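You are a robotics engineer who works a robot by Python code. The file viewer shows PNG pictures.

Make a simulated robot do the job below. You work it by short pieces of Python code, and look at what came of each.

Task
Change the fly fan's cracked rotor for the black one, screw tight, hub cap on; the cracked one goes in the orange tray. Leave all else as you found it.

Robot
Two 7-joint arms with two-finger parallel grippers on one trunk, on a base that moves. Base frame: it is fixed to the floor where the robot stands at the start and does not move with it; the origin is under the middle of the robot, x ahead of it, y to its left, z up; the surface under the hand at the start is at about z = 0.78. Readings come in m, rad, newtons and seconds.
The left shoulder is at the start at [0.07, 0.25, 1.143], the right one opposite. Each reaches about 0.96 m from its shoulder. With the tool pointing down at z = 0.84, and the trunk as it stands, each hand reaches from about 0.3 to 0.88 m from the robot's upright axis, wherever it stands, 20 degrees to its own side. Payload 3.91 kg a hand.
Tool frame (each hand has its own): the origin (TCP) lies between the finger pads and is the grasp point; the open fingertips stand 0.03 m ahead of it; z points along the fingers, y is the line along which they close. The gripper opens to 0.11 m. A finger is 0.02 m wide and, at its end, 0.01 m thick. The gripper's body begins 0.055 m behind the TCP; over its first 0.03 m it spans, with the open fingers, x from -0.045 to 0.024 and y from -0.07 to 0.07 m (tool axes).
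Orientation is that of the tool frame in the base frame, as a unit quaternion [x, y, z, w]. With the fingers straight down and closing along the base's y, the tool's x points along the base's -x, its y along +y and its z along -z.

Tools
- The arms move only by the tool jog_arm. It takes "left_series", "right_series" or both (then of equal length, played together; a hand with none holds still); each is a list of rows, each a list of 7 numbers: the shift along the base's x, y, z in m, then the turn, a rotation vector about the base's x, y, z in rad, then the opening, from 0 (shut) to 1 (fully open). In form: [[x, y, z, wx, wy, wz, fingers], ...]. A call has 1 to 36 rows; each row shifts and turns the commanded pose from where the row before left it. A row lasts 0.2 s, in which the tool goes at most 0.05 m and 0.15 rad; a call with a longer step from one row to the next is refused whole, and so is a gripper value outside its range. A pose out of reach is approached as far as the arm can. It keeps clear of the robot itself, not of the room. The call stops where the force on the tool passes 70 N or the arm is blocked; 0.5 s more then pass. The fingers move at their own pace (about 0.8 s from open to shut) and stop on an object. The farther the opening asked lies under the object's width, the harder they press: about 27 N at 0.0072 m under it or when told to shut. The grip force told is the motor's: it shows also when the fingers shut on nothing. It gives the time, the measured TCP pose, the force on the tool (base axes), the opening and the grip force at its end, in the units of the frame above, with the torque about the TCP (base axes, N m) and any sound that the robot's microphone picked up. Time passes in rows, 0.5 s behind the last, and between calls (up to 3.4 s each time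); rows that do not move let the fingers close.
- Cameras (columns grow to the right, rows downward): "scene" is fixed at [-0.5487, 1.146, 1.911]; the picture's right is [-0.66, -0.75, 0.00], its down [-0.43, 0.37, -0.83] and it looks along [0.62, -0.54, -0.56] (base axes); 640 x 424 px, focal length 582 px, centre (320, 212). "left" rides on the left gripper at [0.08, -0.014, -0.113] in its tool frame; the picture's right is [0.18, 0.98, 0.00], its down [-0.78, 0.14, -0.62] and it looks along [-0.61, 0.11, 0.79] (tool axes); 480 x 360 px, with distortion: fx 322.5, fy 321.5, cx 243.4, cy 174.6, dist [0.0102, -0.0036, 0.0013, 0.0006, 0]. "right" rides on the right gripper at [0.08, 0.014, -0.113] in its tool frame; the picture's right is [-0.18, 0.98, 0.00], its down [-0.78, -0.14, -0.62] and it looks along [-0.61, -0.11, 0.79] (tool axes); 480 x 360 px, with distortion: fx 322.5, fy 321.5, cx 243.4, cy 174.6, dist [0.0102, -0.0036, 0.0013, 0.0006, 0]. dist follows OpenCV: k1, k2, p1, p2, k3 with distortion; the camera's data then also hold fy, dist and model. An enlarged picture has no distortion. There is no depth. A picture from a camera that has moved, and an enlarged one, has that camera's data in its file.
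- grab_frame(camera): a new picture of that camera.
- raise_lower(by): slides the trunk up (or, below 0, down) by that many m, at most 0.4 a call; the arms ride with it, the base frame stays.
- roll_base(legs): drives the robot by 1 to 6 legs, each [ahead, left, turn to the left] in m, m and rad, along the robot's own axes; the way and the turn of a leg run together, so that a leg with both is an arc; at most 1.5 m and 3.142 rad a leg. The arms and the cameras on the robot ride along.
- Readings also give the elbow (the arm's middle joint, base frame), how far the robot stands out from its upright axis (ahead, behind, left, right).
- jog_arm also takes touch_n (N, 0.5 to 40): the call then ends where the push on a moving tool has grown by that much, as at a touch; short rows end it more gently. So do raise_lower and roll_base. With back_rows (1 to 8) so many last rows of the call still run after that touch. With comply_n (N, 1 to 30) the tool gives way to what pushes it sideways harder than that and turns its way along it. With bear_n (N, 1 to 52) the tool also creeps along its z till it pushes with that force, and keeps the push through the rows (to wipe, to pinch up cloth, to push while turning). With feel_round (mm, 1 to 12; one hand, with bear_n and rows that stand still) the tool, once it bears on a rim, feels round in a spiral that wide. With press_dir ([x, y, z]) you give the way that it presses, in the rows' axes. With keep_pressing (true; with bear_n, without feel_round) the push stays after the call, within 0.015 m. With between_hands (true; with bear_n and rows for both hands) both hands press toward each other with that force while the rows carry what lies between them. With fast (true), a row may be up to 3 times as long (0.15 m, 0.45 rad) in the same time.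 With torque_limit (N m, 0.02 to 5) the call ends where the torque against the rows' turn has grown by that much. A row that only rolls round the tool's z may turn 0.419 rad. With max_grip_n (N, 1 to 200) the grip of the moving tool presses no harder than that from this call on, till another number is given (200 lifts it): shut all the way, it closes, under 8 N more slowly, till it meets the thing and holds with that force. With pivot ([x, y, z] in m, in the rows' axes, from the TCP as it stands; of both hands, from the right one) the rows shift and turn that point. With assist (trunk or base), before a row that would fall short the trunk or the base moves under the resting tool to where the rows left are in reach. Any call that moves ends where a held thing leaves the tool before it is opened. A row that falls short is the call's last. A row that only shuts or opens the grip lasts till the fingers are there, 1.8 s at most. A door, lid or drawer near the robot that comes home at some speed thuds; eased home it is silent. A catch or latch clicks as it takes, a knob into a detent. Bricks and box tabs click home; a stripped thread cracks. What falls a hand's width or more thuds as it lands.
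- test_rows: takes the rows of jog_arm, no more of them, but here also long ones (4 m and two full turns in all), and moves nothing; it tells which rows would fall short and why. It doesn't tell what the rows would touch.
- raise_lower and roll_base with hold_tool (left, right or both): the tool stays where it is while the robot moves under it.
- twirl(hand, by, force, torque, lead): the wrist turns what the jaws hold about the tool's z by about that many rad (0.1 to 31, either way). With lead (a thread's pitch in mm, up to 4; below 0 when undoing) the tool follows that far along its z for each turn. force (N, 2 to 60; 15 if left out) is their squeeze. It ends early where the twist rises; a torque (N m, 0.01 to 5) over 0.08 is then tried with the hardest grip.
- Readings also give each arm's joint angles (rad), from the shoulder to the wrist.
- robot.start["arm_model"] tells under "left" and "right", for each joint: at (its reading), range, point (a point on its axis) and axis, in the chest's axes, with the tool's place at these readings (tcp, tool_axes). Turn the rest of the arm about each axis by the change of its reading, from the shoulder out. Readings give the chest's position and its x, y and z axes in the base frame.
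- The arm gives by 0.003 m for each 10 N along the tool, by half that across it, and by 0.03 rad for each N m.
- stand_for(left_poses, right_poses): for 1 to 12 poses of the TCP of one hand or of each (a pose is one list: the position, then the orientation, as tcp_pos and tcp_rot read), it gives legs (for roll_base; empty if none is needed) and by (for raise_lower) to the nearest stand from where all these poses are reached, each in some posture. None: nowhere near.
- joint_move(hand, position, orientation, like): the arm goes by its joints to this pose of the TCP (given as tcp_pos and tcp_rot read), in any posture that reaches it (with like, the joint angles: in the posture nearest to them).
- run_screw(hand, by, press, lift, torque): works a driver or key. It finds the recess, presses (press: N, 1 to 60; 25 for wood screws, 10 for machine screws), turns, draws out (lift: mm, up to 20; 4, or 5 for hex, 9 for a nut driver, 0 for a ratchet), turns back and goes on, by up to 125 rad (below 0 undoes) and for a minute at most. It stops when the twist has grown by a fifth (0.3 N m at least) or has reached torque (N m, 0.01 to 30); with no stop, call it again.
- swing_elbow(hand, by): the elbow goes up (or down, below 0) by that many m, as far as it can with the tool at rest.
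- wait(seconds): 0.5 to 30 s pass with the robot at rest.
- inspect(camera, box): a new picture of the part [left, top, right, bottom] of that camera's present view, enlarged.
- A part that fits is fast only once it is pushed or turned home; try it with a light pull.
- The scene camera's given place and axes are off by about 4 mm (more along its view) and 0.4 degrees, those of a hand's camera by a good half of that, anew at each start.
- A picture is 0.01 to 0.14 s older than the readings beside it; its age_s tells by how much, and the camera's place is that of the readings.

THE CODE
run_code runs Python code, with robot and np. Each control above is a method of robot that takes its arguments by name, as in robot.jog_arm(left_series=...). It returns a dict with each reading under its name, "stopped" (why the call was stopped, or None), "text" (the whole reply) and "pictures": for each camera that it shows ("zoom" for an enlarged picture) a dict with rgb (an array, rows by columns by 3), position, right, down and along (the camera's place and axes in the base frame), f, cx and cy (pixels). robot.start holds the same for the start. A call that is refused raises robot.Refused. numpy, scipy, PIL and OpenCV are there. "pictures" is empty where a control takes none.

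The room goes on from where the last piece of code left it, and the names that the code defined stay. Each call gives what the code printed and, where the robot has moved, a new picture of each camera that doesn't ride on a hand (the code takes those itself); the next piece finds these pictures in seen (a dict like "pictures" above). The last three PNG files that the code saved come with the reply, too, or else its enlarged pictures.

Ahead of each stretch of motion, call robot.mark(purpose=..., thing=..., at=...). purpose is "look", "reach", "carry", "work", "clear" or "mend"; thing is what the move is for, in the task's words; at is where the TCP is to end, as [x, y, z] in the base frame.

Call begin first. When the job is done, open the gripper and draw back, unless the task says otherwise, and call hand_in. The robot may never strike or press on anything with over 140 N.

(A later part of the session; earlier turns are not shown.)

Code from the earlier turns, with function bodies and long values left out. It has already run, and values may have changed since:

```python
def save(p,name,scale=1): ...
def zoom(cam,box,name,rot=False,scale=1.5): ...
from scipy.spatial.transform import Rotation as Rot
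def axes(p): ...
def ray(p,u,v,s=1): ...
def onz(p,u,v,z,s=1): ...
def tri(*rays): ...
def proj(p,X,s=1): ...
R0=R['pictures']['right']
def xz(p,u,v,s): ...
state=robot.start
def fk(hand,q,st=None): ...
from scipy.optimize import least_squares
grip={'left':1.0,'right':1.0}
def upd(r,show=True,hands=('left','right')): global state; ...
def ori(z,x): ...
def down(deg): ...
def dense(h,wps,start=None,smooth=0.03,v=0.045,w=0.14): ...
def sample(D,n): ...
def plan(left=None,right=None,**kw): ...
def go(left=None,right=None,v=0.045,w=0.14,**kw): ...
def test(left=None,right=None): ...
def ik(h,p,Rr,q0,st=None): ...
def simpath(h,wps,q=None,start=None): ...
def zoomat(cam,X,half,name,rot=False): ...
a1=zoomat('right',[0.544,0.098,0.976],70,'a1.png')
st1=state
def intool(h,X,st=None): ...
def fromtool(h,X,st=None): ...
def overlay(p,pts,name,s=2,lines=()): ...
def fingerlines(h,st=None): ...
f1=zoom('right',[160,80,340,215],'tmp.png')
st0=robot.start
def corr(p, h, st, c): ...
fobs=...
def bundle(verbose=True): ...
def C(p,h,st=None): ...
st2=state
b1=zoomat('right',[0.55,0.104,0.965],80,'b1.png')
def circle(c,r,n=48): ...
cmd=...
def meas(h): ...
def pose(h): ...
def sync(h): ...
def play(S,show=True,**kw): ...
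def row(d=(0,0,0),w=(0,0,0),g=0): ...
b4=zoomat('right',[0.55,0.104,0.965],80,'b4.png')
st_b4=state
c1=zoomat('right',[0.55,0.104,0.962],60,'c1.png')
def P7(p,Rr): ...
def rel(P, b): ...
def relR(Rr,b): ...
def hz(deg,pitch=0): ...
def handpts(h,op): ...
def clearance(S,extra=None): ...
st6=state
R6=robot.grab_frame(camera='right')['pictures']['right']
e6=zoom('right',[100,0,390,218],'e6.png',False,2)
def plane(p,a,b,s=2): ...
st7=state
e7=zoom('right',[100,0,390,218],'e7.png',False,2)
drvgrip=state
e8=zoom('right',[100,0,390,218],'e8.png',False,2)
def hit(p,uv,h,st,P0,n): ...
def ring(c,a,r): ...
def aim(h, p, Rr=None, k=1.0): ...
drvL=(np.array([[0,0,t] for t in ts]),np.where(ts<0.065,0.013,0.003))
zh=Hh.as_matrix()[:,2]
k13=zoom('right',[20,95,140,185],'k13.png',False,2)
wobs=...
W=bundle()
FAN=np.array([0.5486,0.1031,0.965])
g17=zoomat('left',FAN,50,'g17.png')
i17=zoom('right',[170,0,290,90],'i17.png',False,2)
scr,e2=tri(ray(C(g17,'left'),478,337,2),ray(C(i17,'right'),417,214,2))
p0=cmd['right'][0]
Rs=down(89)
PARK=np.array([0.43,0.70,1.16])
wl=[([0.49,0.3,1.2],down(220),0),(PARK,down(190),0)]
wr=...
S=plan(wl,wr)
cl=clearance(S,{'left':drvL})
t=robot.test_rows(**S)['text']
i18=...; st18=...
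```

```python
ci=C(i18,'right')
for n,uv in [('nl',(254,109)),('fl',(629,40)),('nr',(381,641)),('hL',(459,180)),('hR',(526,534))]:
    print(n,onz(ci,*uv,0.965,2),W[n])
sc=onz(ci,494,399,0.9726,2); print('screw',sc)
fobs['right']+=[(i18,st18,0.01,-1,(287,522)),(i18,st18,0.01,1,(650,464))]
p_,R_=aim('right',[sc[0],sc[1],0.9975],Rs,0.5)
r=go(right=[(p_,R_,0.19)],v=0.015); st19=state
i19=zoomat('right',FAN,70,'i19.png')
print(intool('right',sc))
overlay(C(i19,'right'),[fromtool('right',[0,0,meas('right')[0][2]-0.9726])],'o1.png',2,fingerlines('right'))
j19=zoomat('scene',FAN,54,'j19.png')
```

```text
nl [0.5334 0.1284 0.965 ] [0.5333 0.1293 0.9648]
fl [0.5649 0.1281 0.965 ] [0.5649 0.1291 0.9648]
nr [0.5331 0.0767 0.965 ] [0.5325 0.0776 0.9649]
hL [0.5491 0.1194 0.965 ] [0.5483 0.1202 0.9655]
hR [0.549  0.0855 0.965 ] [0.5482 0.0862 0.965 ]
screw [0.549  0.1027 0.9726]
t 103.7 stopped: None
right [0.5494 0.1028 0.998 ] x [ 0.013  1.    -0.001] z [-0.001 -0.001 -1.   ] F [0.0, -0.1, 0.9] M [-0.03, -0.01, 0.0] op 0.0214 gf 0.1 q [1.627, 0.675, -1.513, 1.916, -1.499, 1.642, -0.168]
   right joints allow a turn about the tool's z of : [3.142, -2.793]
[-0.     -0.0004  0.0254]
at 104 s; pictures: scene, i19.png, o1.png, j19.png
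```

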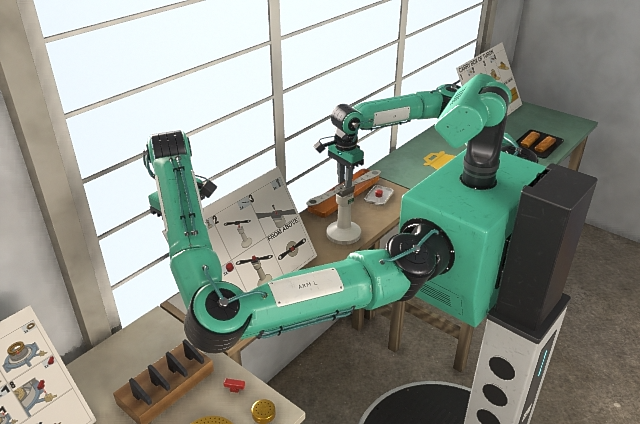

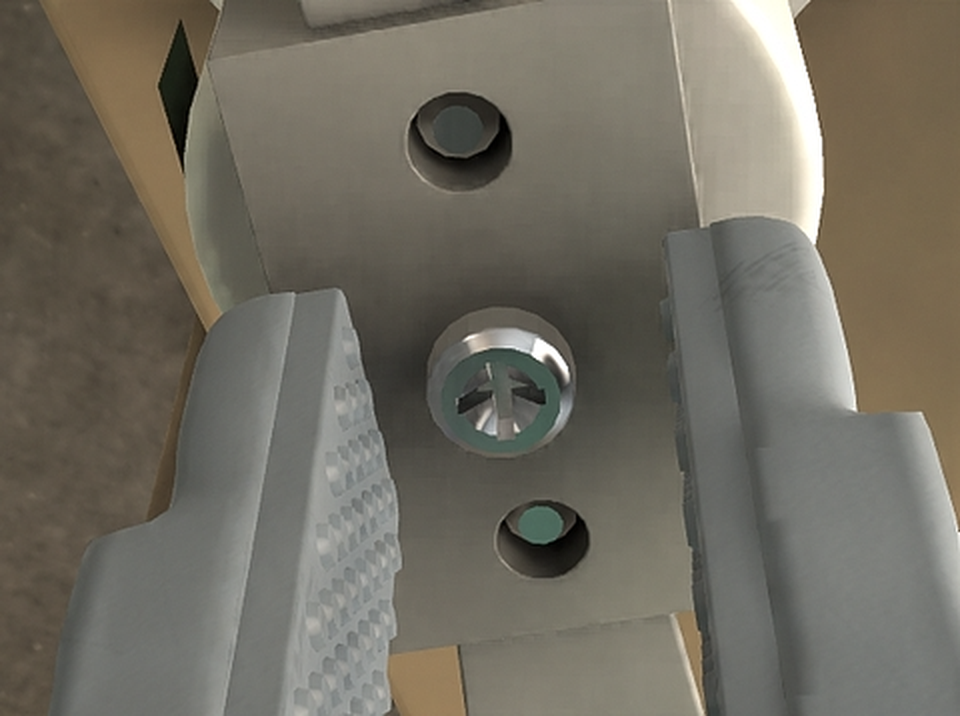

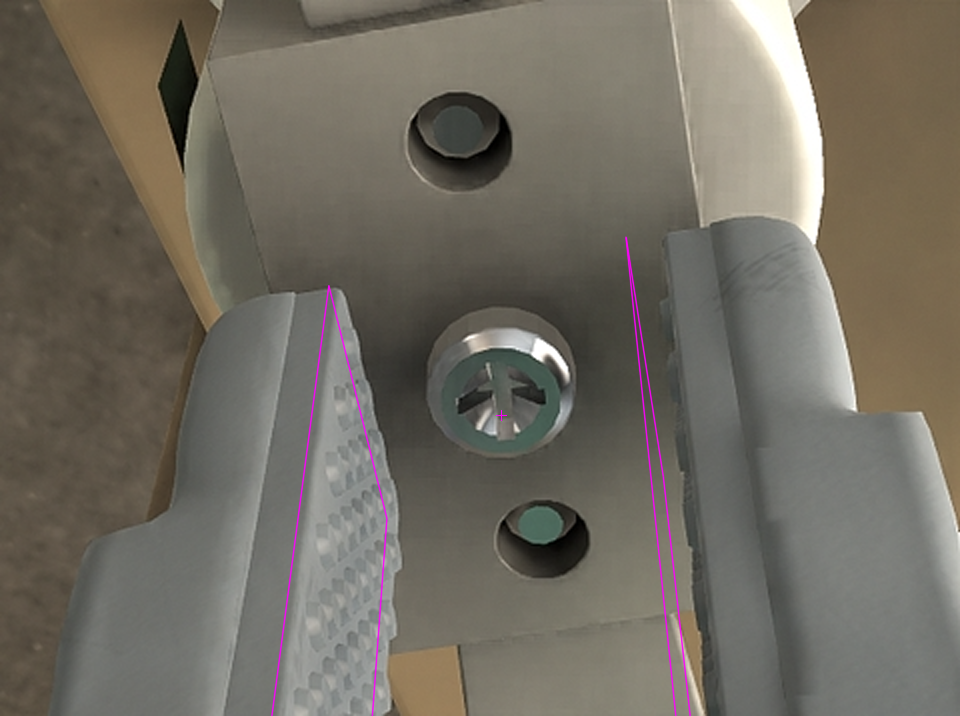

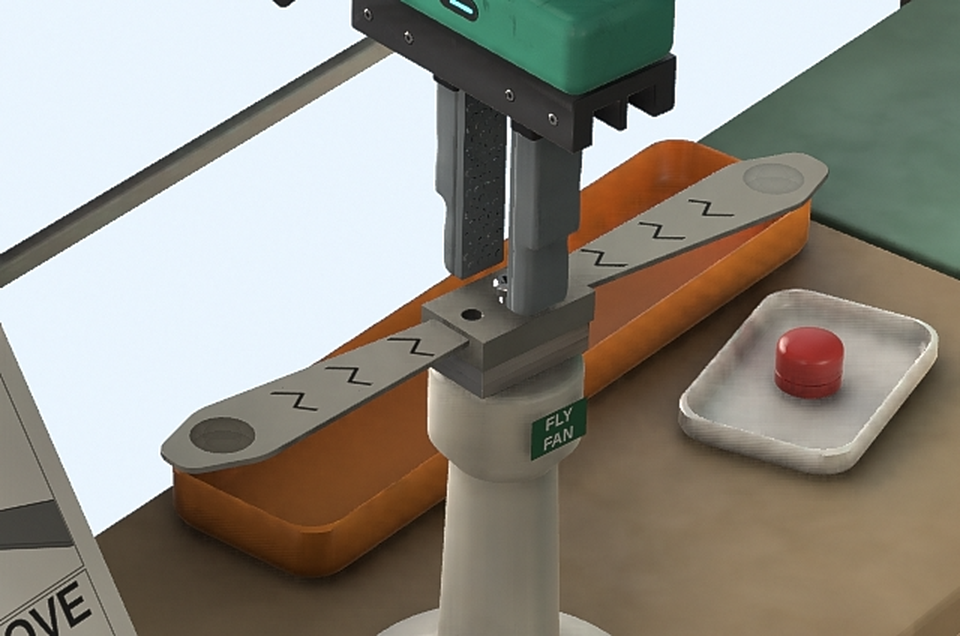

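```python
def attool(p,uv,h,z,st=None,cal=True):
    st=st or state; q=C(p,h,st) if cal else p
    o,d=ray(q,*uv,2); o2=intool(h,o,st); d2=intool(h,o+d,st)-o2; return o2+d2*(z-o2[2])/d2[2]
for nm,p,st,a,b_ in [('f1',f1,st1,(166,203),(724,109)),('b1',b1,st2,(201,289),(720,203)),('b4',b4,st_b4,(289,305),(631,248)),('e6',e6,st6,(314,386),(635,332)),('e7',e7,st7,(322,384),(624,335)),('e8',e8,drvgrip,(377,375),(568,343)),('i18',i18,st18,(287,522),(650,464)),('i19',i19,st19,(341,288),(665,235))]:
    A=attool(p,a,'right',0.03,st);B=attool(p,b_,'right',0.03,st); print(nm,st['right_opening'],(A+B)/2,(B-A)[1])
print(attool(i19,(501,400),'right',0.0254), proj(C(i19,'right'),fromtool('right',[0,0,0.0254]),2),proj(C(i19,'right'),fromtool('right',[0.01,-0.0107,0.03]),2))
print(onz(C(i19,'right'),459,141,0.965,2),onz(C(i19,'right'),542,538,0.965,2))
print({k:v for k,v in i19.items() if k!='rgb'})
```

```text
f1 0.0497 [0.0096 0.     0.03  ] 0.05141169047320712
b1 0.041 [ 0.0097 -0.0004  0.03  ] 0.04274627432063667
b4 0.026 [0.0118 0.0011 0.03  ] 0.02787643641814251
e6 0.0461 [0.0106 0.0006 0.03  ] 0.04742361841435684
e7 0.0433 [ 0.0088 -0.0007  0.03  ] 0.04503709344311555
e8 0.0264 [ 0.0115 -0.0003  0.03  ] 0.028405432595863728
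i18 0.0245 [0.0091 0.0011 0.03  ] 0.026080616554166953
i19 0.0214 [0.0097 0.0018 0.03  ] 0.023310837471478125
[0.0013 0.0002 0.0254] [501.2762 415.7132] [328.8993 285.5988]
[0.5498 0.1206 0.965 ] [0.5496 0.0869 0.965 ]
{'position': array([0.5666, 0.1825, 1.1116]), 'right': array([ 0.9819, -0.1893, -0.0011]), 'down': array([-0.1485, -0.7737,  0.616 ]), 'along': array([-0.1174, -0.6047, -0.7877]), 'f': 1096.8, 'cx': 254.9, 'cy': 353.5, 'age_s': 0.023}
at 104 s; pictures: none, as the robot has not moved
```

```python
for i in range(3):
    q=robot.grab_frame(camera='right'); print(q['pictures']['right']['position'],list(q.keys()))
for nm,p,st in [('R0',R0,st0),('f1',f1,st1),('a1',a1,st1),('b1',b1,st2),('b4',b4,st_b4),('e6',e6,st6),('R6',R6,st6),('e7',e7,st7),('e8',e8,drvgrip),('i18',i18,st18),('i19',i19,st19)]:
    Rt=Rot.from_quat(st['right_tcp_rot']).inv(); print(nm,intool('right',p['position'],st),Rt.apply(p['right']),Rt.apply(p['along']))
```

```text
[0.5666 0.1825 1.1116] ['stopped', 'text', 'taken', 'pictures']
[0.5666 0.1825 1.1116] ['stopped', 'text', 'taken', 'pictures']
[0.5666 0.1825 1.1116] ['stopped', 'text', 'taken', 'pictures']
R0 [ 0.08    0.0136 -0.1133] [-0.1781  0.984  -0.0025] [-0.6074 -0.108   0.787 ]
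f1 [ 0.0796  0.0142 -0.113 ] [-0.1764  0.9843  0.0002] [-0.6059 -0.1088  0.7882]
a1 [ 0.0796  0.0142 -0.113 ] [-0.1764  0.9843  0.0002] [-0.6059 -0.1088  0.7882]
b1 [ 0.0799  0.0138 -0.1141] [-0.178   0.984  -0.0014] [-0.6046 -0.1083  0.7892]
b4 [ 0.0809  0.015  -0.1127] [-0.1775  0.9841 -0.0009] [-0.6029 -0.108   0.7905]
e6 [ 0.0802  0.0146 -0.1122] [-0.1764  0.9843 -0.0004] [-0.6061 -0.1083  0.788 ]
R6 [ 0.0802  0.0146 -0.1122] [-0.1764  0.9843 -0.0004] [-0.6061 -0.1083  0.788 ]
e7 [ 0.0791  0.0135 -0.1136] [-0.1763  0.9844 -0.0007] [-0.6058 -0.1079  0.7883]
e8 [ 0.0812  0.014  -0.1132] [-0.1767  0.9843  0.0016] [-0.6045 -0.1098  0.789 ]
i18 [ 0.0795  0.0152 -0.1136] [-0.1751  0.9846 -0.0009] [-0.6068 -0.1072  0.7875]
i19 [ 0.0798  0.016  -0.1137] [-0.1768  0.9842 -0.    ] [-0.605  -0.1086  0.7887]
at 104 s; pictures: none, as the robot has not moved
```

```python
def mount(h):
    s=1 if h=='right' else -1
    rt=np.array([-s*0.1768,0.9842,0]); al_=np.array([-0.6055,-s*0.1088,0.7884]); rt/=np.linalg.norm(rt); al_-=rt*(al_@rt); al_/=np.linalg.norm(al_)
    return np.array([0.08,s*0.0143,-0.1132]),Rot.from_matrix(np.array([rt,np.cross(al_,rt),al_]).T)
def pst(p,h,op=0.0):
    mp,mR=mount(h); Rt=Rot.from_matrix(axes(p))*mR.inv()
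    return {h+'_tcp_pos':np.array(p['position'])-Rt.apply(mp),h+'_tcp_rot':Rt.as_quat(),h+'_opening':op}
fobs['right']+=[(i19,st19,0.01,-1,(341,288)),(i19,st19,0.01,1,(665,235)),(e7,st7,0.01,-1,(322,384)),(e7,st7,0.01,1,(624,335)),(e7,st7,-0.01,-1,(356,492))]
for h in fobs: fobs[h]=[(p,pst(p,h,st[h+'_opening']),a,s,uv) for p,st,a,s,uv in fobs[h]]
wobs+=[(n,'right',i18,st18,uv) for n,uv in [('nl',(254,109)),('fl',(629,40)),('nr',(381,641)),('hL',(459,180)),('hR',(526,534))]]
wobs+=[(n,'right',i19,st19,uv) for n,uv in [('nl',(207,62)),('hL',(459,141)),('hR',(542,538))]]
wobs=[(n,h,p,pst(p,h),uv) for n,h,p,st,uv in wobs]
W=bundle()
def attool(p,uv,h,z):
    st=pst(p,h); o,d=ray(C(p,h,st),*uv,2); o2=intool(h,o,st); d2=intool(h,o+d,st)-o2; return o2+d2*(z-o2[2])/d2[2]
def CC(p,h): return C(p,h,pst(p,h))
print(pst(i19,'right'))
for z in (0.0245,0.0255,0.0265): print('screw',attool(i19,(501,400),'right',z))
print('fingers',(attool(i19,(341,288),'right',0.03)+attool(i19,(665,235),'right',0.03))/2)
for z in (0.032,0.033,0.034):
    A=attool(i19,(459,141),'right',z);B=attool(i19,(542,538),'right',z); print(z,(A+B)/2,A-B)
```

```text
{'right': array([-0.0013, -0.002 ,  0.0008, -0.0039,  0.0054, -0.0004]), 'left': array([ 0.0025,  0.0008, -0.0004, -0.0004, -0.0028, -0.0021])} pad 0.0009753703069751372 rms 0.9651630268011823 max 2.2326346106202846
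dh [ 0.5231 -0.0056  0.8093]
dt [ 0.5497 -0.1949  0.7821]
fl [0.5647 0.1286 0.9651]
fr [0.5642 0.0771 0.9648]
hL [0.5489 0.12   0.9644]
hR [0.5484 0.0861 0.9647]
nl [0.5333 0.129  0.9649]
nr [0.5324 0.0773 0.9649]
screw [0.5485 0.1032 0.9692]
{'right_tcp_pos': array([0.5511, 0.1026, 0.9985]), 'right_tcp_rot': array([ 0.7116,  0.7026, -0.0007, -0.0002]), 'right_opening': 0.0}
screw [ 0.002  -0.0017  0.0245]
screw [ 0.0015 -0.0018  0.0255]
screw [ 0.0009 -0.0019  0.0265]
fingers [ 0.0099 -0.0002  0.03  ]
0.032 [ 0.0018 -0.0016  0.032 ] [ 0.0334 -0.0002  0.    ]
0.033 [ 0.0013 -0.0017  0.033 ] [ 0.0336 -0.0002  0.    ]
0.034 [ 0.0007 -0.0017  0.034 ] [ 0.0338 -0.0002  0.    ]
at 104 s; pictures: none, as the robot has not moved
```

```python
d=meas('right')[1].apply([0.0011,-0.0018,0.0015])
r=play({'right_series':[row(d,g=0.16)]}); st20=state
i20=zoomat('right',FAN,70,'i20.png'); print(pst(i20,'right'))
```

```text
t 105.2 stopped: None
right [0.5464 0.1027 0.9962] x [ 0.02   1.    -0.001] z [-0.001 -0.001 -1.   ] F [-0.1, 0.3, 0.5] M [-0.01, 0.02, 0.0] op 0.0173 gf 0.1 q [1.623, 0.675, -1.515, 1.922, -1.503, 1.639, -0.154]
   right joints allow a turn about the tool's z of : [3.142, -2.793]
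{'right_tcp_pos': array([0.5479, 0.1026, 0.9963]), 'right_tcp_rot': array([ 0.7146,  0.6995, -0.002 ,  0.0002]), 'right_opening': 0.0}
at 105 s; pictures: scene, i20.png
```

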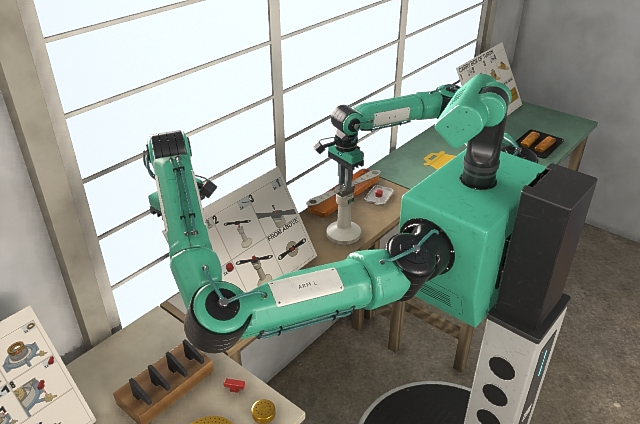

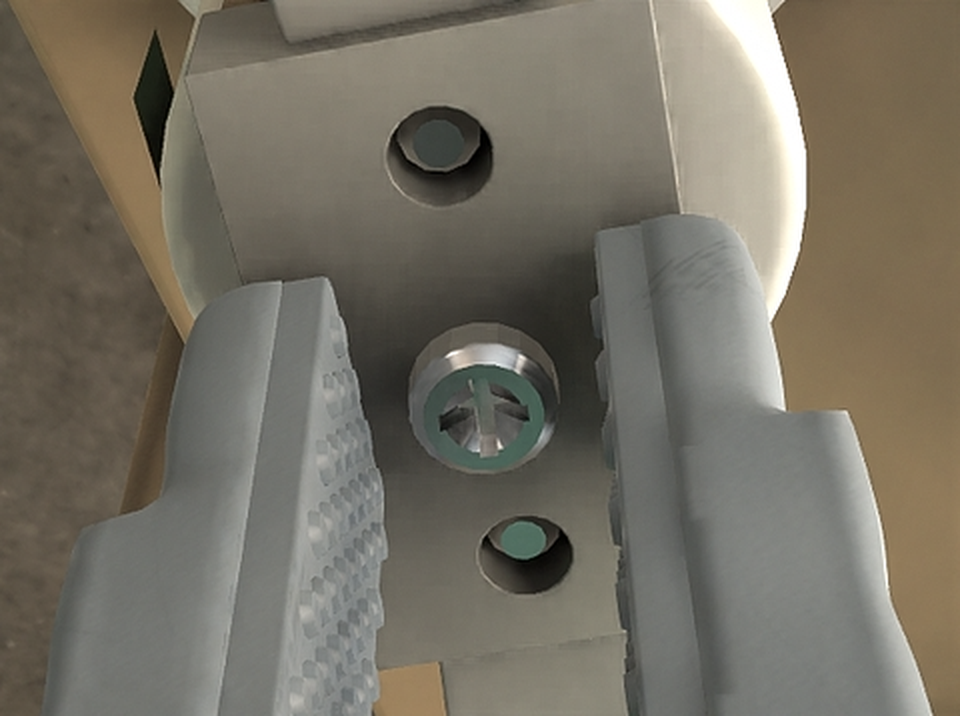

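```python
print('screw',attool(i20,(484,417),'right',0.024))
for z in (0.031,0.032,0.033):
    A=attool(i20,(440,157),'right',z);B=attool(i20,(525,554),'right',z); print(z,(A+B)/2,A-B)
robot.mark(purpose='work',thing='screw',at=[0.548,0.103,1.0])
r=robot.twirl(hand='right',by=-31,force=15,lead=-1.0); upd(r,True,['right']); sync('right'); st21=state
i21=zoomat('right',FAN,70,'i21.png')
j21=zoomat('scene',FAN,54,'j21.png')
```

```text
screw [ 0.0001 -0.0003  0.024 ]
0.031 [ 0.0002 -0.0001  0.031 ] [ 0.0337 -0.0005  0.    ]
0.032 [-0.0004 -0.0002  0.032 ] [ 0.0339 -0.0005  0.    ]
0.033 [-0.0009 -0.0003  0.033 ] [ 0.0341 -0.0005 -0.    ]
t 138.3 stopped: it has come off its thread and is still held
right [0.5494 0.102  1.0037] x [-0.641 -0.768  0.007] z [-0.012  0.001 -1.   ] F [0.5, 0.5, -0.1] M [0.03, 0.0, 0.0] op 0.0097 gf 15.4 q [1.518, 0.665, -1.365, 1.911, -1.543, 1.747, -2.623]
   fingers rolled : -15.01
   strokes : 6
at 138 s; pictures: scene, i21.png, j21.png
```

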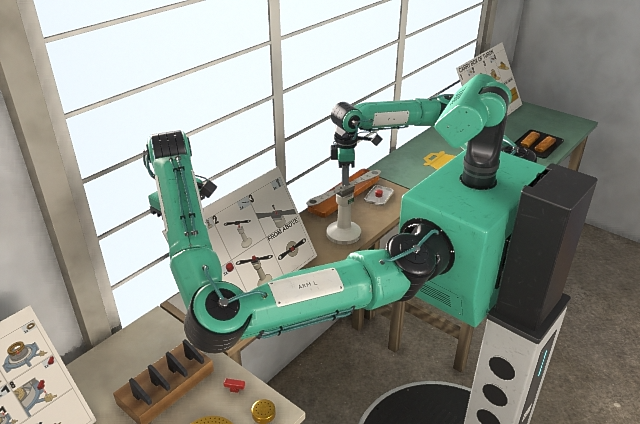

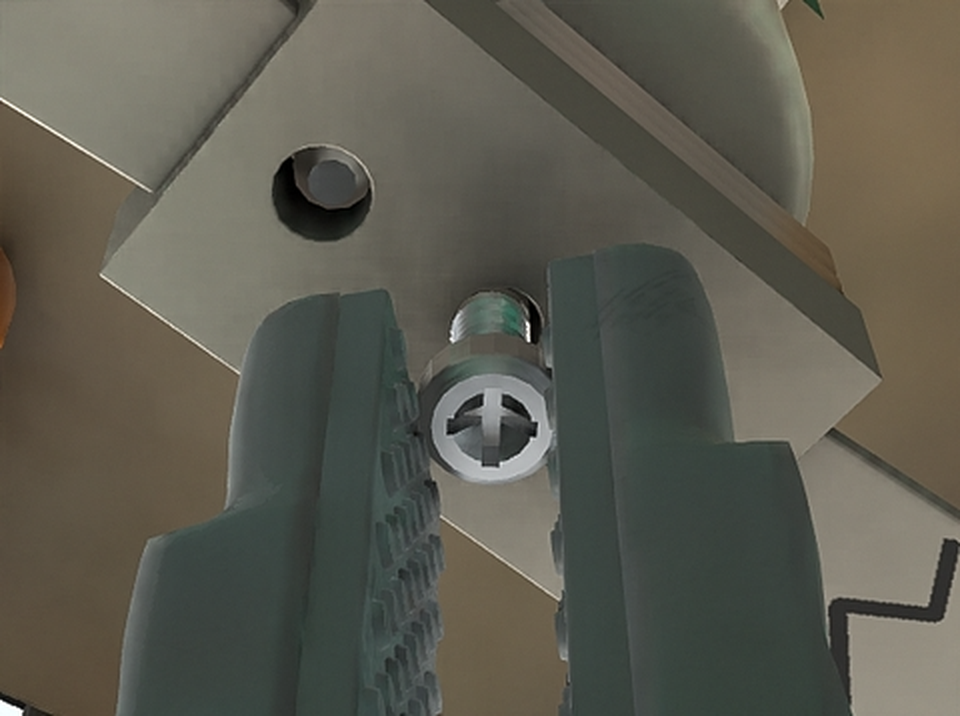

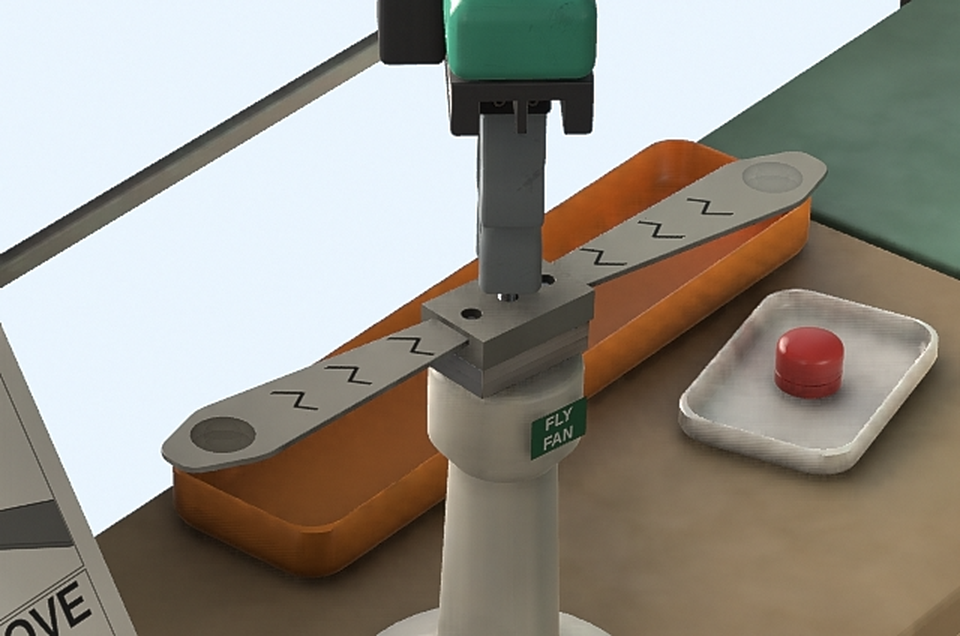

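```python
ck=CC(k13,'right')
B0=onz(ck,414,288,0.792,2); d1_=onz(ck,166,182,0.791,2); d2_=onz(ck,756,447,0.791,2); print(B0,d1_,d2_,np.degrees(np.arctan2(*(d1_-d2_)[[1,0]])),'sign foot',onz(ck,303,86,0.78,2),onz(ck,950,385,0.78,2))
grip['right']=0
p0,R0_=cmd['right']; z0_=R0_.as_matrix()[:,2]
wr=[(p0-0.03*z0_,None,0,0.012),([0.53,0.14,1.05],None,0),([0.455,0.33,1.0],down(205),0),([B0[0],B0[1],0.88],down(191),0)]
S=plan(right=wr); cl=clearance(S,{'left':drvL}); print(cl); t=robot.test_rows(**S)['text']; print(t); simpath('right',wr+[([B0[0],B0[1],0.825],None,0)])
```

```text
[0.4419 0.4688 0.792 ] [0.4156 0.5924 0.791 ] [0.4678 0.342  0.791 ] 101.78549092729911 sign foot [0.4556 0.6573 0.78  ] [0.5044 0.3519 0.78  ]
{('left', 'blade'): (0.456, 13), ('left', 'fan'): (0.569, 0), ('left', 'sign'): (0.131, 13), ('right', 'blade'): (0.016, 0), ('right', 'fan'): (0.018, 0), ('right', 'sign'): (0.066, 13), 'hands': (0.154, 13)}
every row is in reach
0 [0.5497 0.102  1.0337] q [ 1.57  0.65 -1.35  1.88 -1.49  1.78 -2.63] err 0.0 elbow [ 0.47 -0.25  1.15]
1 [0.53 0.14 1.05] q [ 1.61  0.56 -1.36  1.88 -1.45  1.78 -2.54] err 0.0 elbow [ 0.48 -0.22  1.16]
2 [0.455 0.33  1.   ] q [ 1.58  0.1  -1.46  1.71 -1.54  1.68 -1.82] err 0.0 elbow [ 0.5  -0.03  1.15]
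3 [0.4419 0.4688 0.88  ] q [ 1.43 -0.25 -1.61  1.28 -1.7   1.53 -1.65] err 0.0 elbow [0.46 0.1  1.09]
4 [0.4419 0.4688 0.825 ] q [ 1.35 -0.26 -1.67  1.24 -1.76  1.47 -1.67] err 0.0 elbow [0.46 0.1  1.06]
at 138 s; pictures: scene
```

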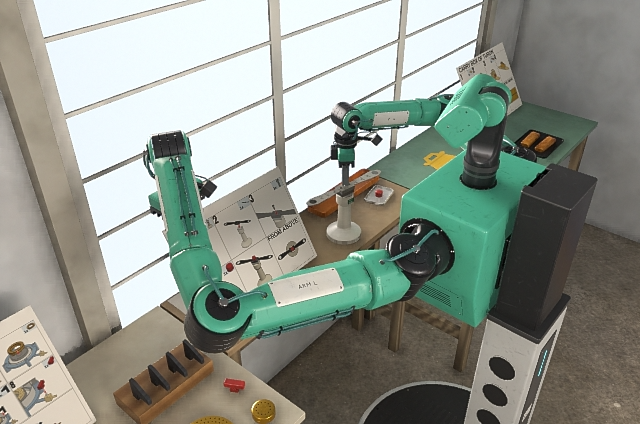

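```python
robot.mark(purpose='carry',thing='screw',at=[float(B0[0]),float(B0[1]),0.828])
r=play(S); st22=state; print(r['right_elbow'])
i22=zoom('right',[175,45,315,150],'i22.png',False,2)
R22=robot.grab_frame(camera='right')['pictures']['right']; save(R22,'r22.png',2)
j22=zoomat('scene',[B0[0],B0[1],0.82],54,'j22.png')
```

```text
t 141.6 stopped: None
right [0.4407 0.4716 0.8779] x [-0.982 -0.189  0.002] z [-0.002 -0.004 -1.   ] F [0.3, 0.6, 0.1] M [0.0, -0.05, -0.02] op 0.0097 gf 26.7 q [1.431, -0.248, -1.614, 1.295, -1.7, 1.525, -1.639]
   right joints allow a turn about the tool's z of : [4.712, -1.222]
[0.4663, 0.0995, 1.0896]
at 142 s; pictures: scene, i22.png, r22.png, j22.png
```

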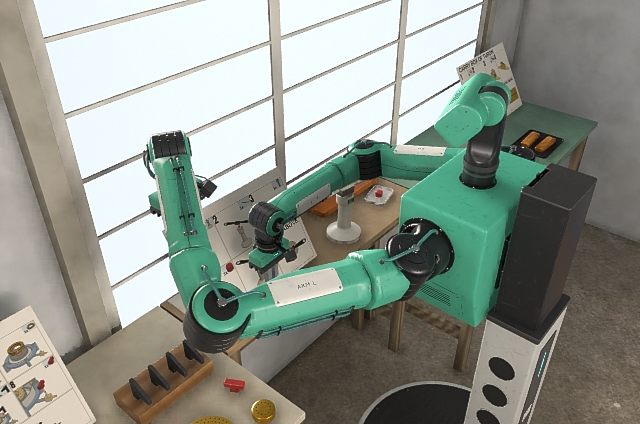

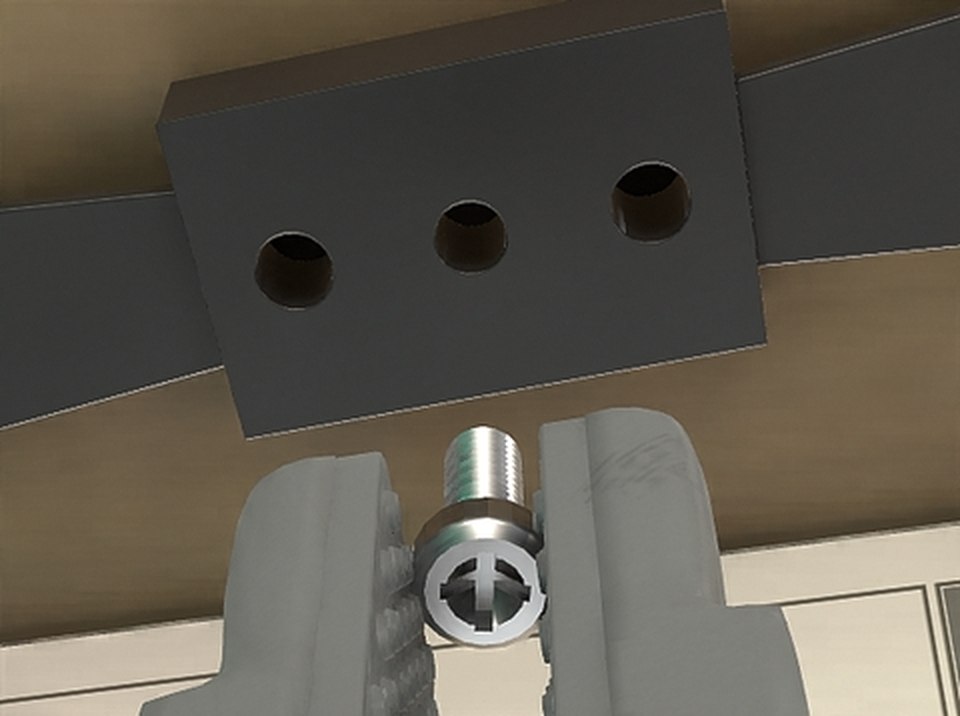

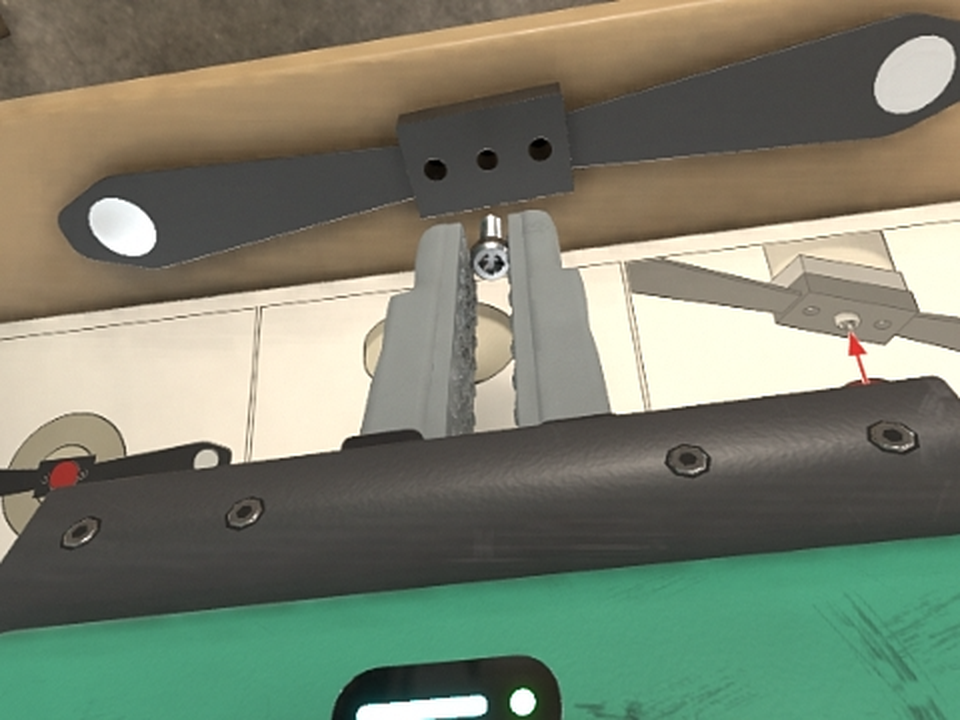

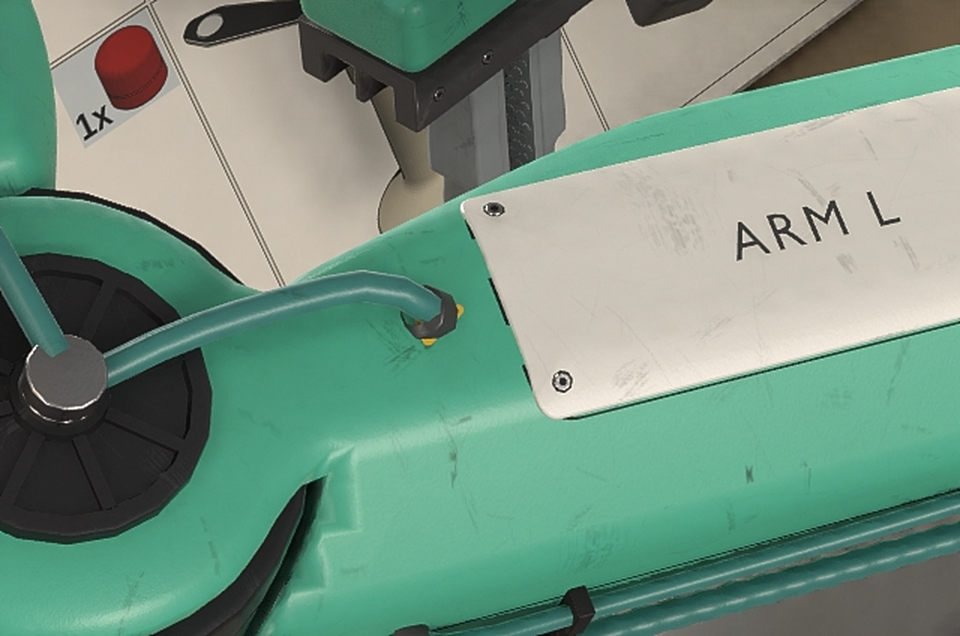

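```python
HUBM={'hL':(0,0.017),'hR':(0,-0.017),'hC':(0,0),'nl':(-0.0159,0.0259),'nr':(-0.0159,-0.0259),'fl':(0.0159,0.0259),'fr':(0.0159,-0.0259)}
def fithub(p,h,obs,z=None,model=HUBM):
    q=CC(p,h); names=list(obs); c0=np.mean([onz(q,*obs[n],z or pst(p,h)[h+'_tcp_pos'][2]-0.05,2) for n in names],0)
    def f(x):
        zz_=x[2] if z is None else z
        Rz=Rot.from_rotvec([0,0,x[3]]); return np.concatenate([proj(q,np.array([x[0],x[1],zz_])+Rz.apply([*model[n],0][:3]),2)-obs[n] for n in names])
    s=least_squares(f,[*c0,0],x_scale=[1e-3,1e-3,1e-3,1e-2]); X=np.array([s.x[0],s.x[1],s.x[2] if z is None else z])
    print('hub',X,'yaw',np.degrees(s.x[3]).round(2),'rms px',np.sqrt(np.mean(s.fun**2)).round(2),'in tool',intool(h,X,pst(p,h)))
    return X,s.x[3]
fithub(i18,'right',dict([('nl',(254,109)),('fl',(629,40)),('nr',(381,641)),('hL',(459,180)),('hR',(526,534))]))
fithub(c1,'right',dict(nr=(111,187),nl=(846,61),fl=(835,492),fr=(171,598),hR=(261,381),hL=(718,305)))
Bk,Byaw=fithub(i22,'right',dict(nr=(157,125),nl=(725,11),fl=(766,344),fr=(246,439),hR=(294,271),hC=(471,236),hL=(651,201)))
print(pst(i22,'right'))
for z in (0.024,0.025,0.026):
    print(z,'head',attool(i22,(485,594),'right',z),np.linalg.norm(attool(i22,(414,572),'right',z+0.002)-attool(i22,(556,572),'right',z+0.002)),'tip edge',attool(i22,(484,426),'right',z+0.022))
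k22=zoom('right',[215,98,275,143],'k22.png',False,2)
```

```text
hub [0.5487 0.1023 0.9645] yaw -0.45 rms px 0.57 in tool [-0.0005  0.0004  0.0762]
hub [0.548  0.103  0.9654] yaw -0.81 rms px 1.1 in tool [0.0088 0.0349 0.079 ]
hub [0.4391 0.4684 0.7912] yaw 12.04 rms px 0.82 in tool [ 0.0022 -0.0006  0.0876]
{'right_tcp_pos': array([0.4413, 0.4698, 0.8788]), 'right_tcp_rot': array([-0.0958,  0.9954, -0.0021, -0.0006]), 'right_opening': 0.0}
0.024 head [ 0.0007 -0.0001  0.024 ] 0.010182576152496733 tip edge [0.003  0.0004 0.046 ]
0.025 head [ 0.0001 -0.0002  0.025 ] 0.010256173666585176 tip edge [0.0025 0.0003 0.047 ]
0.026 head [-0.0005 -0.0003  0.026 ] 0.010329771180673606 tip edge [0.002  0.0002 0.048 ]
at 142 s; pictures: k22.png
```

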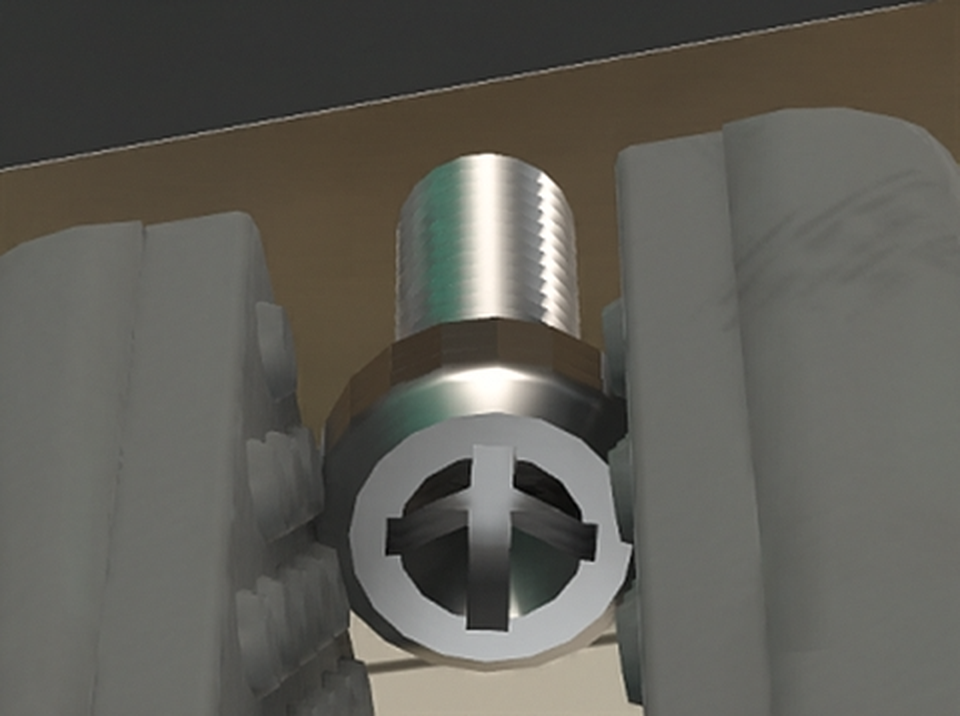

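```python
STIP=np.array([-0.0001,0.0002,0.047])
ps=pst(i22,'right'); d=Bk+[0,0,0.0035]-fromtool('right',STIP,ps); print(d)
r=play({'right_series':[row(d*f) for f in (0.25,0.35,0.25,0.15)]}); st23=state
i23=zoom('right',[175,65,315,170],'i23.png',False,2); print(pst(i23,'right'))
```

```text
[-0.0022 -0.0015 -0.0371]
t 142.7 stopped: None
right [0.4399 0.467  0.8449] x [-0.982 -0.191  0.002] z [-0.002 -0.004 -1.   ] F [0.5, 0.6, 0.0] M [0.04, -0.01, 0.0] op 0.0097 gf 26.4 q [1.386, -0.248, -1.66, 1.281, -1.733, 1.48, -1.644]
   right joints allow a turn about the tool's z of : [4.712, -1.222]
{'right_tcp_pos': array([0.4391, 0.4688, 0.8439]), 'right_tcp_rot': array([-0.0964,  0.9953, -0.0015,  0.0001]), 'right_opening': 0.0}
at 143 s; pictures: scene, i23.png
```

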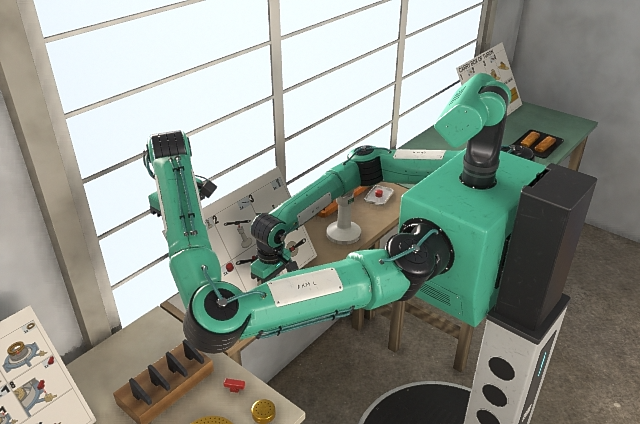

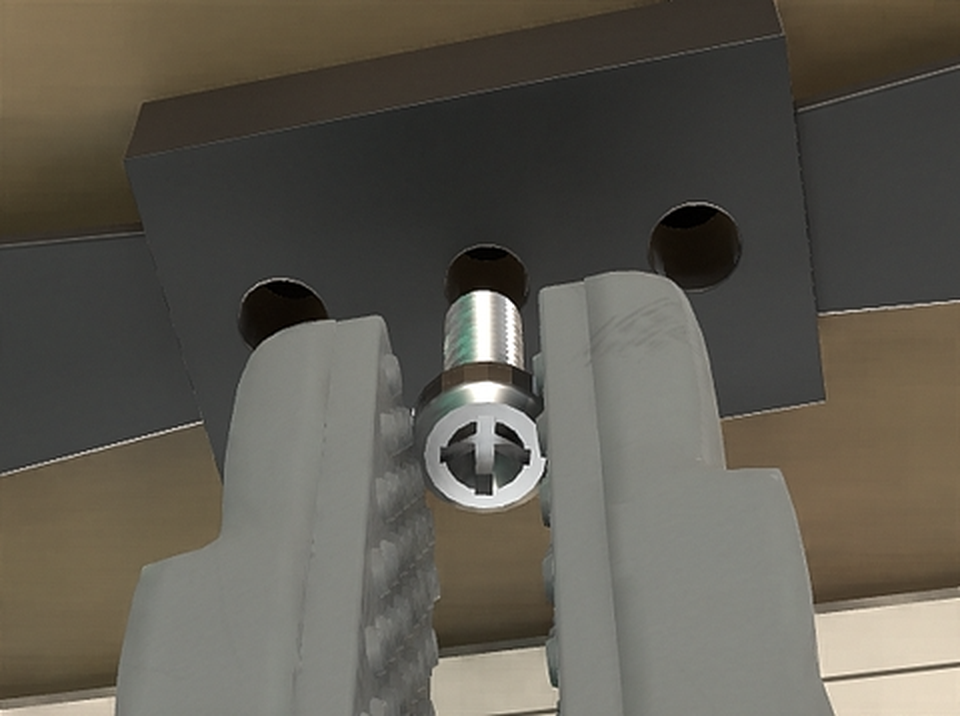

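```python
Bk2,Byaw2=fithub(i23,'right',dict(nr=(124,159),nl=(784,35),fl=(825,401),hL=(695,246),hR=(283,323),hC=(487,284)))
ps=pst(i23,'right'); d=Bk2-fromtool('right',STIP,ps); print(d)
if np.linalg.norm(d[:2])<0.0015:
    r=play({'right_series':[row([d[0],d[1],-0.002])]+[row([0,0,-0.0015])]*12},touch_n=2.5); st24=state
    i24=zoom('right',[175,65,315,170],'i24.png',False,2); print(pst(i24,'right'))
```

```text
hub [0.4385 0.4688 0.7922] yaw 12.0 rms px 0.81 in tool [0.0006 0.0003 0.0517]
[-0.0007 -0.0001 -0.0047]
t 145.5 stopped: stopped in row 12 (right hand): the force on the tool changed by as much as was asked; the commanded pose now lies on the row's line, as far along as the tool got
right [0.4381 0.4675 0.8271] x [-0.982 -0.191  0.002] z [-0.002 -0.004 -1.   ] F [0.9, 0.0, 0.1] M [-0.02, -0.06, -0.01] op 0.0097 gf 26.4 q [1.365, -0.25, -1.681, 1.272, -1.747, 1.459, -1.648]
   right joints allow a turn about the tool's z of : [4.712, -1.222]
   stopped in row 12 (right hand) : the force on the tool changed by as much as was asked; the commanded pose now lies on the row's line, as far along as the tool got
{'right_tcp_pos': array([0.4364, 0.4677, 0.8259]), 'right_tcp_rot': array([-0.0964,  0.9953, -0.0017, -0.0009]), 'right_opening': 0.0}
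at 146 s; pictures: scene, i24.png
```

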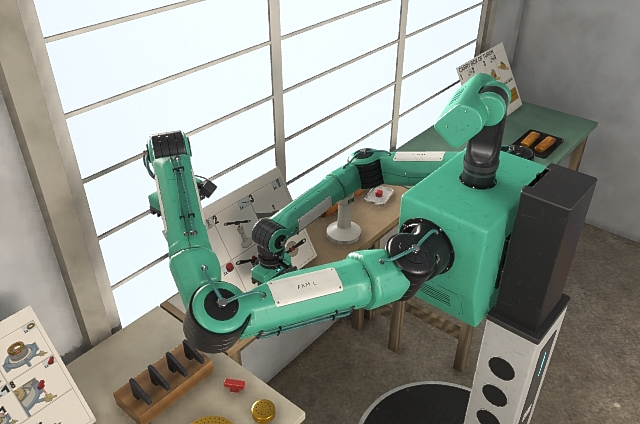

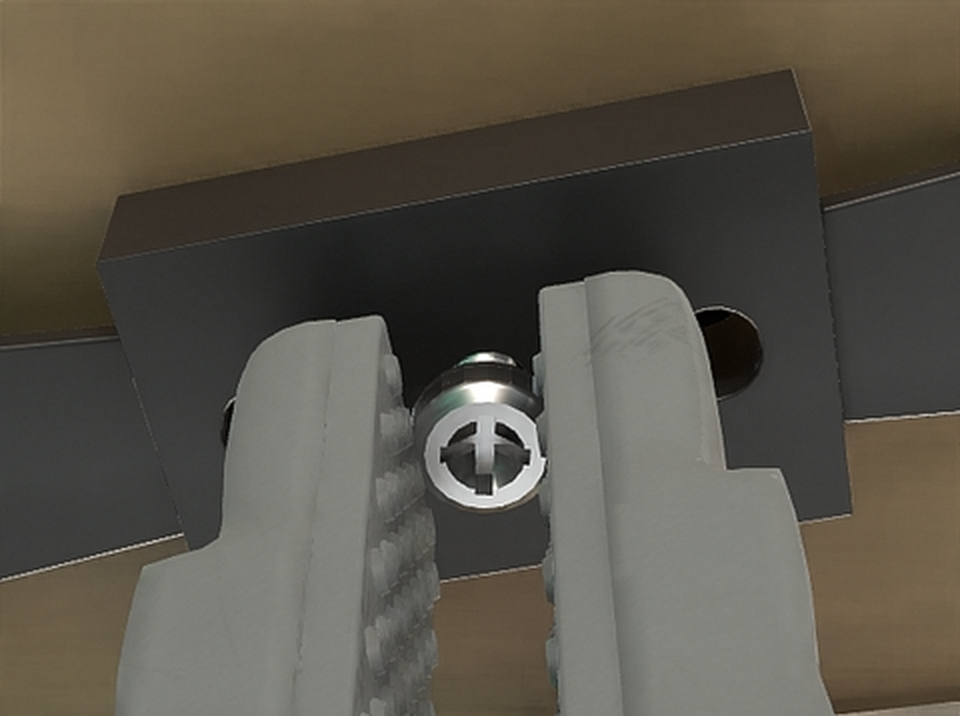

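```python
robot.mark(purpose='clear',thing='screw',at=[0.438,0.467,0.87])
r=play({'right_series':[row(g=0.2),row([0,0,0.012],g=0.2),row([0,-0.003,0.03],g=0.25)]},show=False); st25=state
i25=zoom('right',[175,45,315,150],'i25.png',False,2)
wr=[([0.445,0.34,1.0],down(155),0.42),([0.51,0.17,1.05],down(110),0.42),([0.5485,0.103,1.025],down(89.4),0.42)]
S=plan(right=wr); cl=clearance(S,{'left':drvL}); print(cl); t=robot.test_rows(**S)['text']; print(t)
if t.startswith('every') and cl[('right','sign')][0]>0.025 and cl[('right','blade')][0]>0.02:
    robot.mark(purpose='reach',thing='cracked rotor',at=[0.5485,0.103,0.9855])
    r=play(S); st26=state
    i26=zoom('right',[175,50,315,155],'i26.png',False,2)
    R26=robot.grab_frame(camera='right')['pictures']['right']; save(R26,'r26.png',2)
```

```text
{('left', 'blade'): (0.456, 13), ('left', 'fan'): (0.569, 0), ('left', 'sign'): (0.131, 13), ('right', 'blade'): (0.033, 13), ('right', 'fan'): (0.033, 13), ('right', 'sign'): (0.073, 0), 'hands': (0.172, 0)}
every row is in reach
t 150.2 stopped: None
right [0.5478 0.1039 1.0247] x [ 0.013  1.    -0.006] z [-0.    -0.006 -1.   ] F [0.6, -1.0, -0.3] M [0.01, 0.02, 0.02] op 0.0456 gf 0.0 q [1.595, 0.665, -1.407, 1.915, -1.497, 1.735, -0.154]
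   right joints allow a turn about the tool's z of : [3.142, -2.793]
at 150 s; pictures: scene, i25.png, i26.png, r26.png
```

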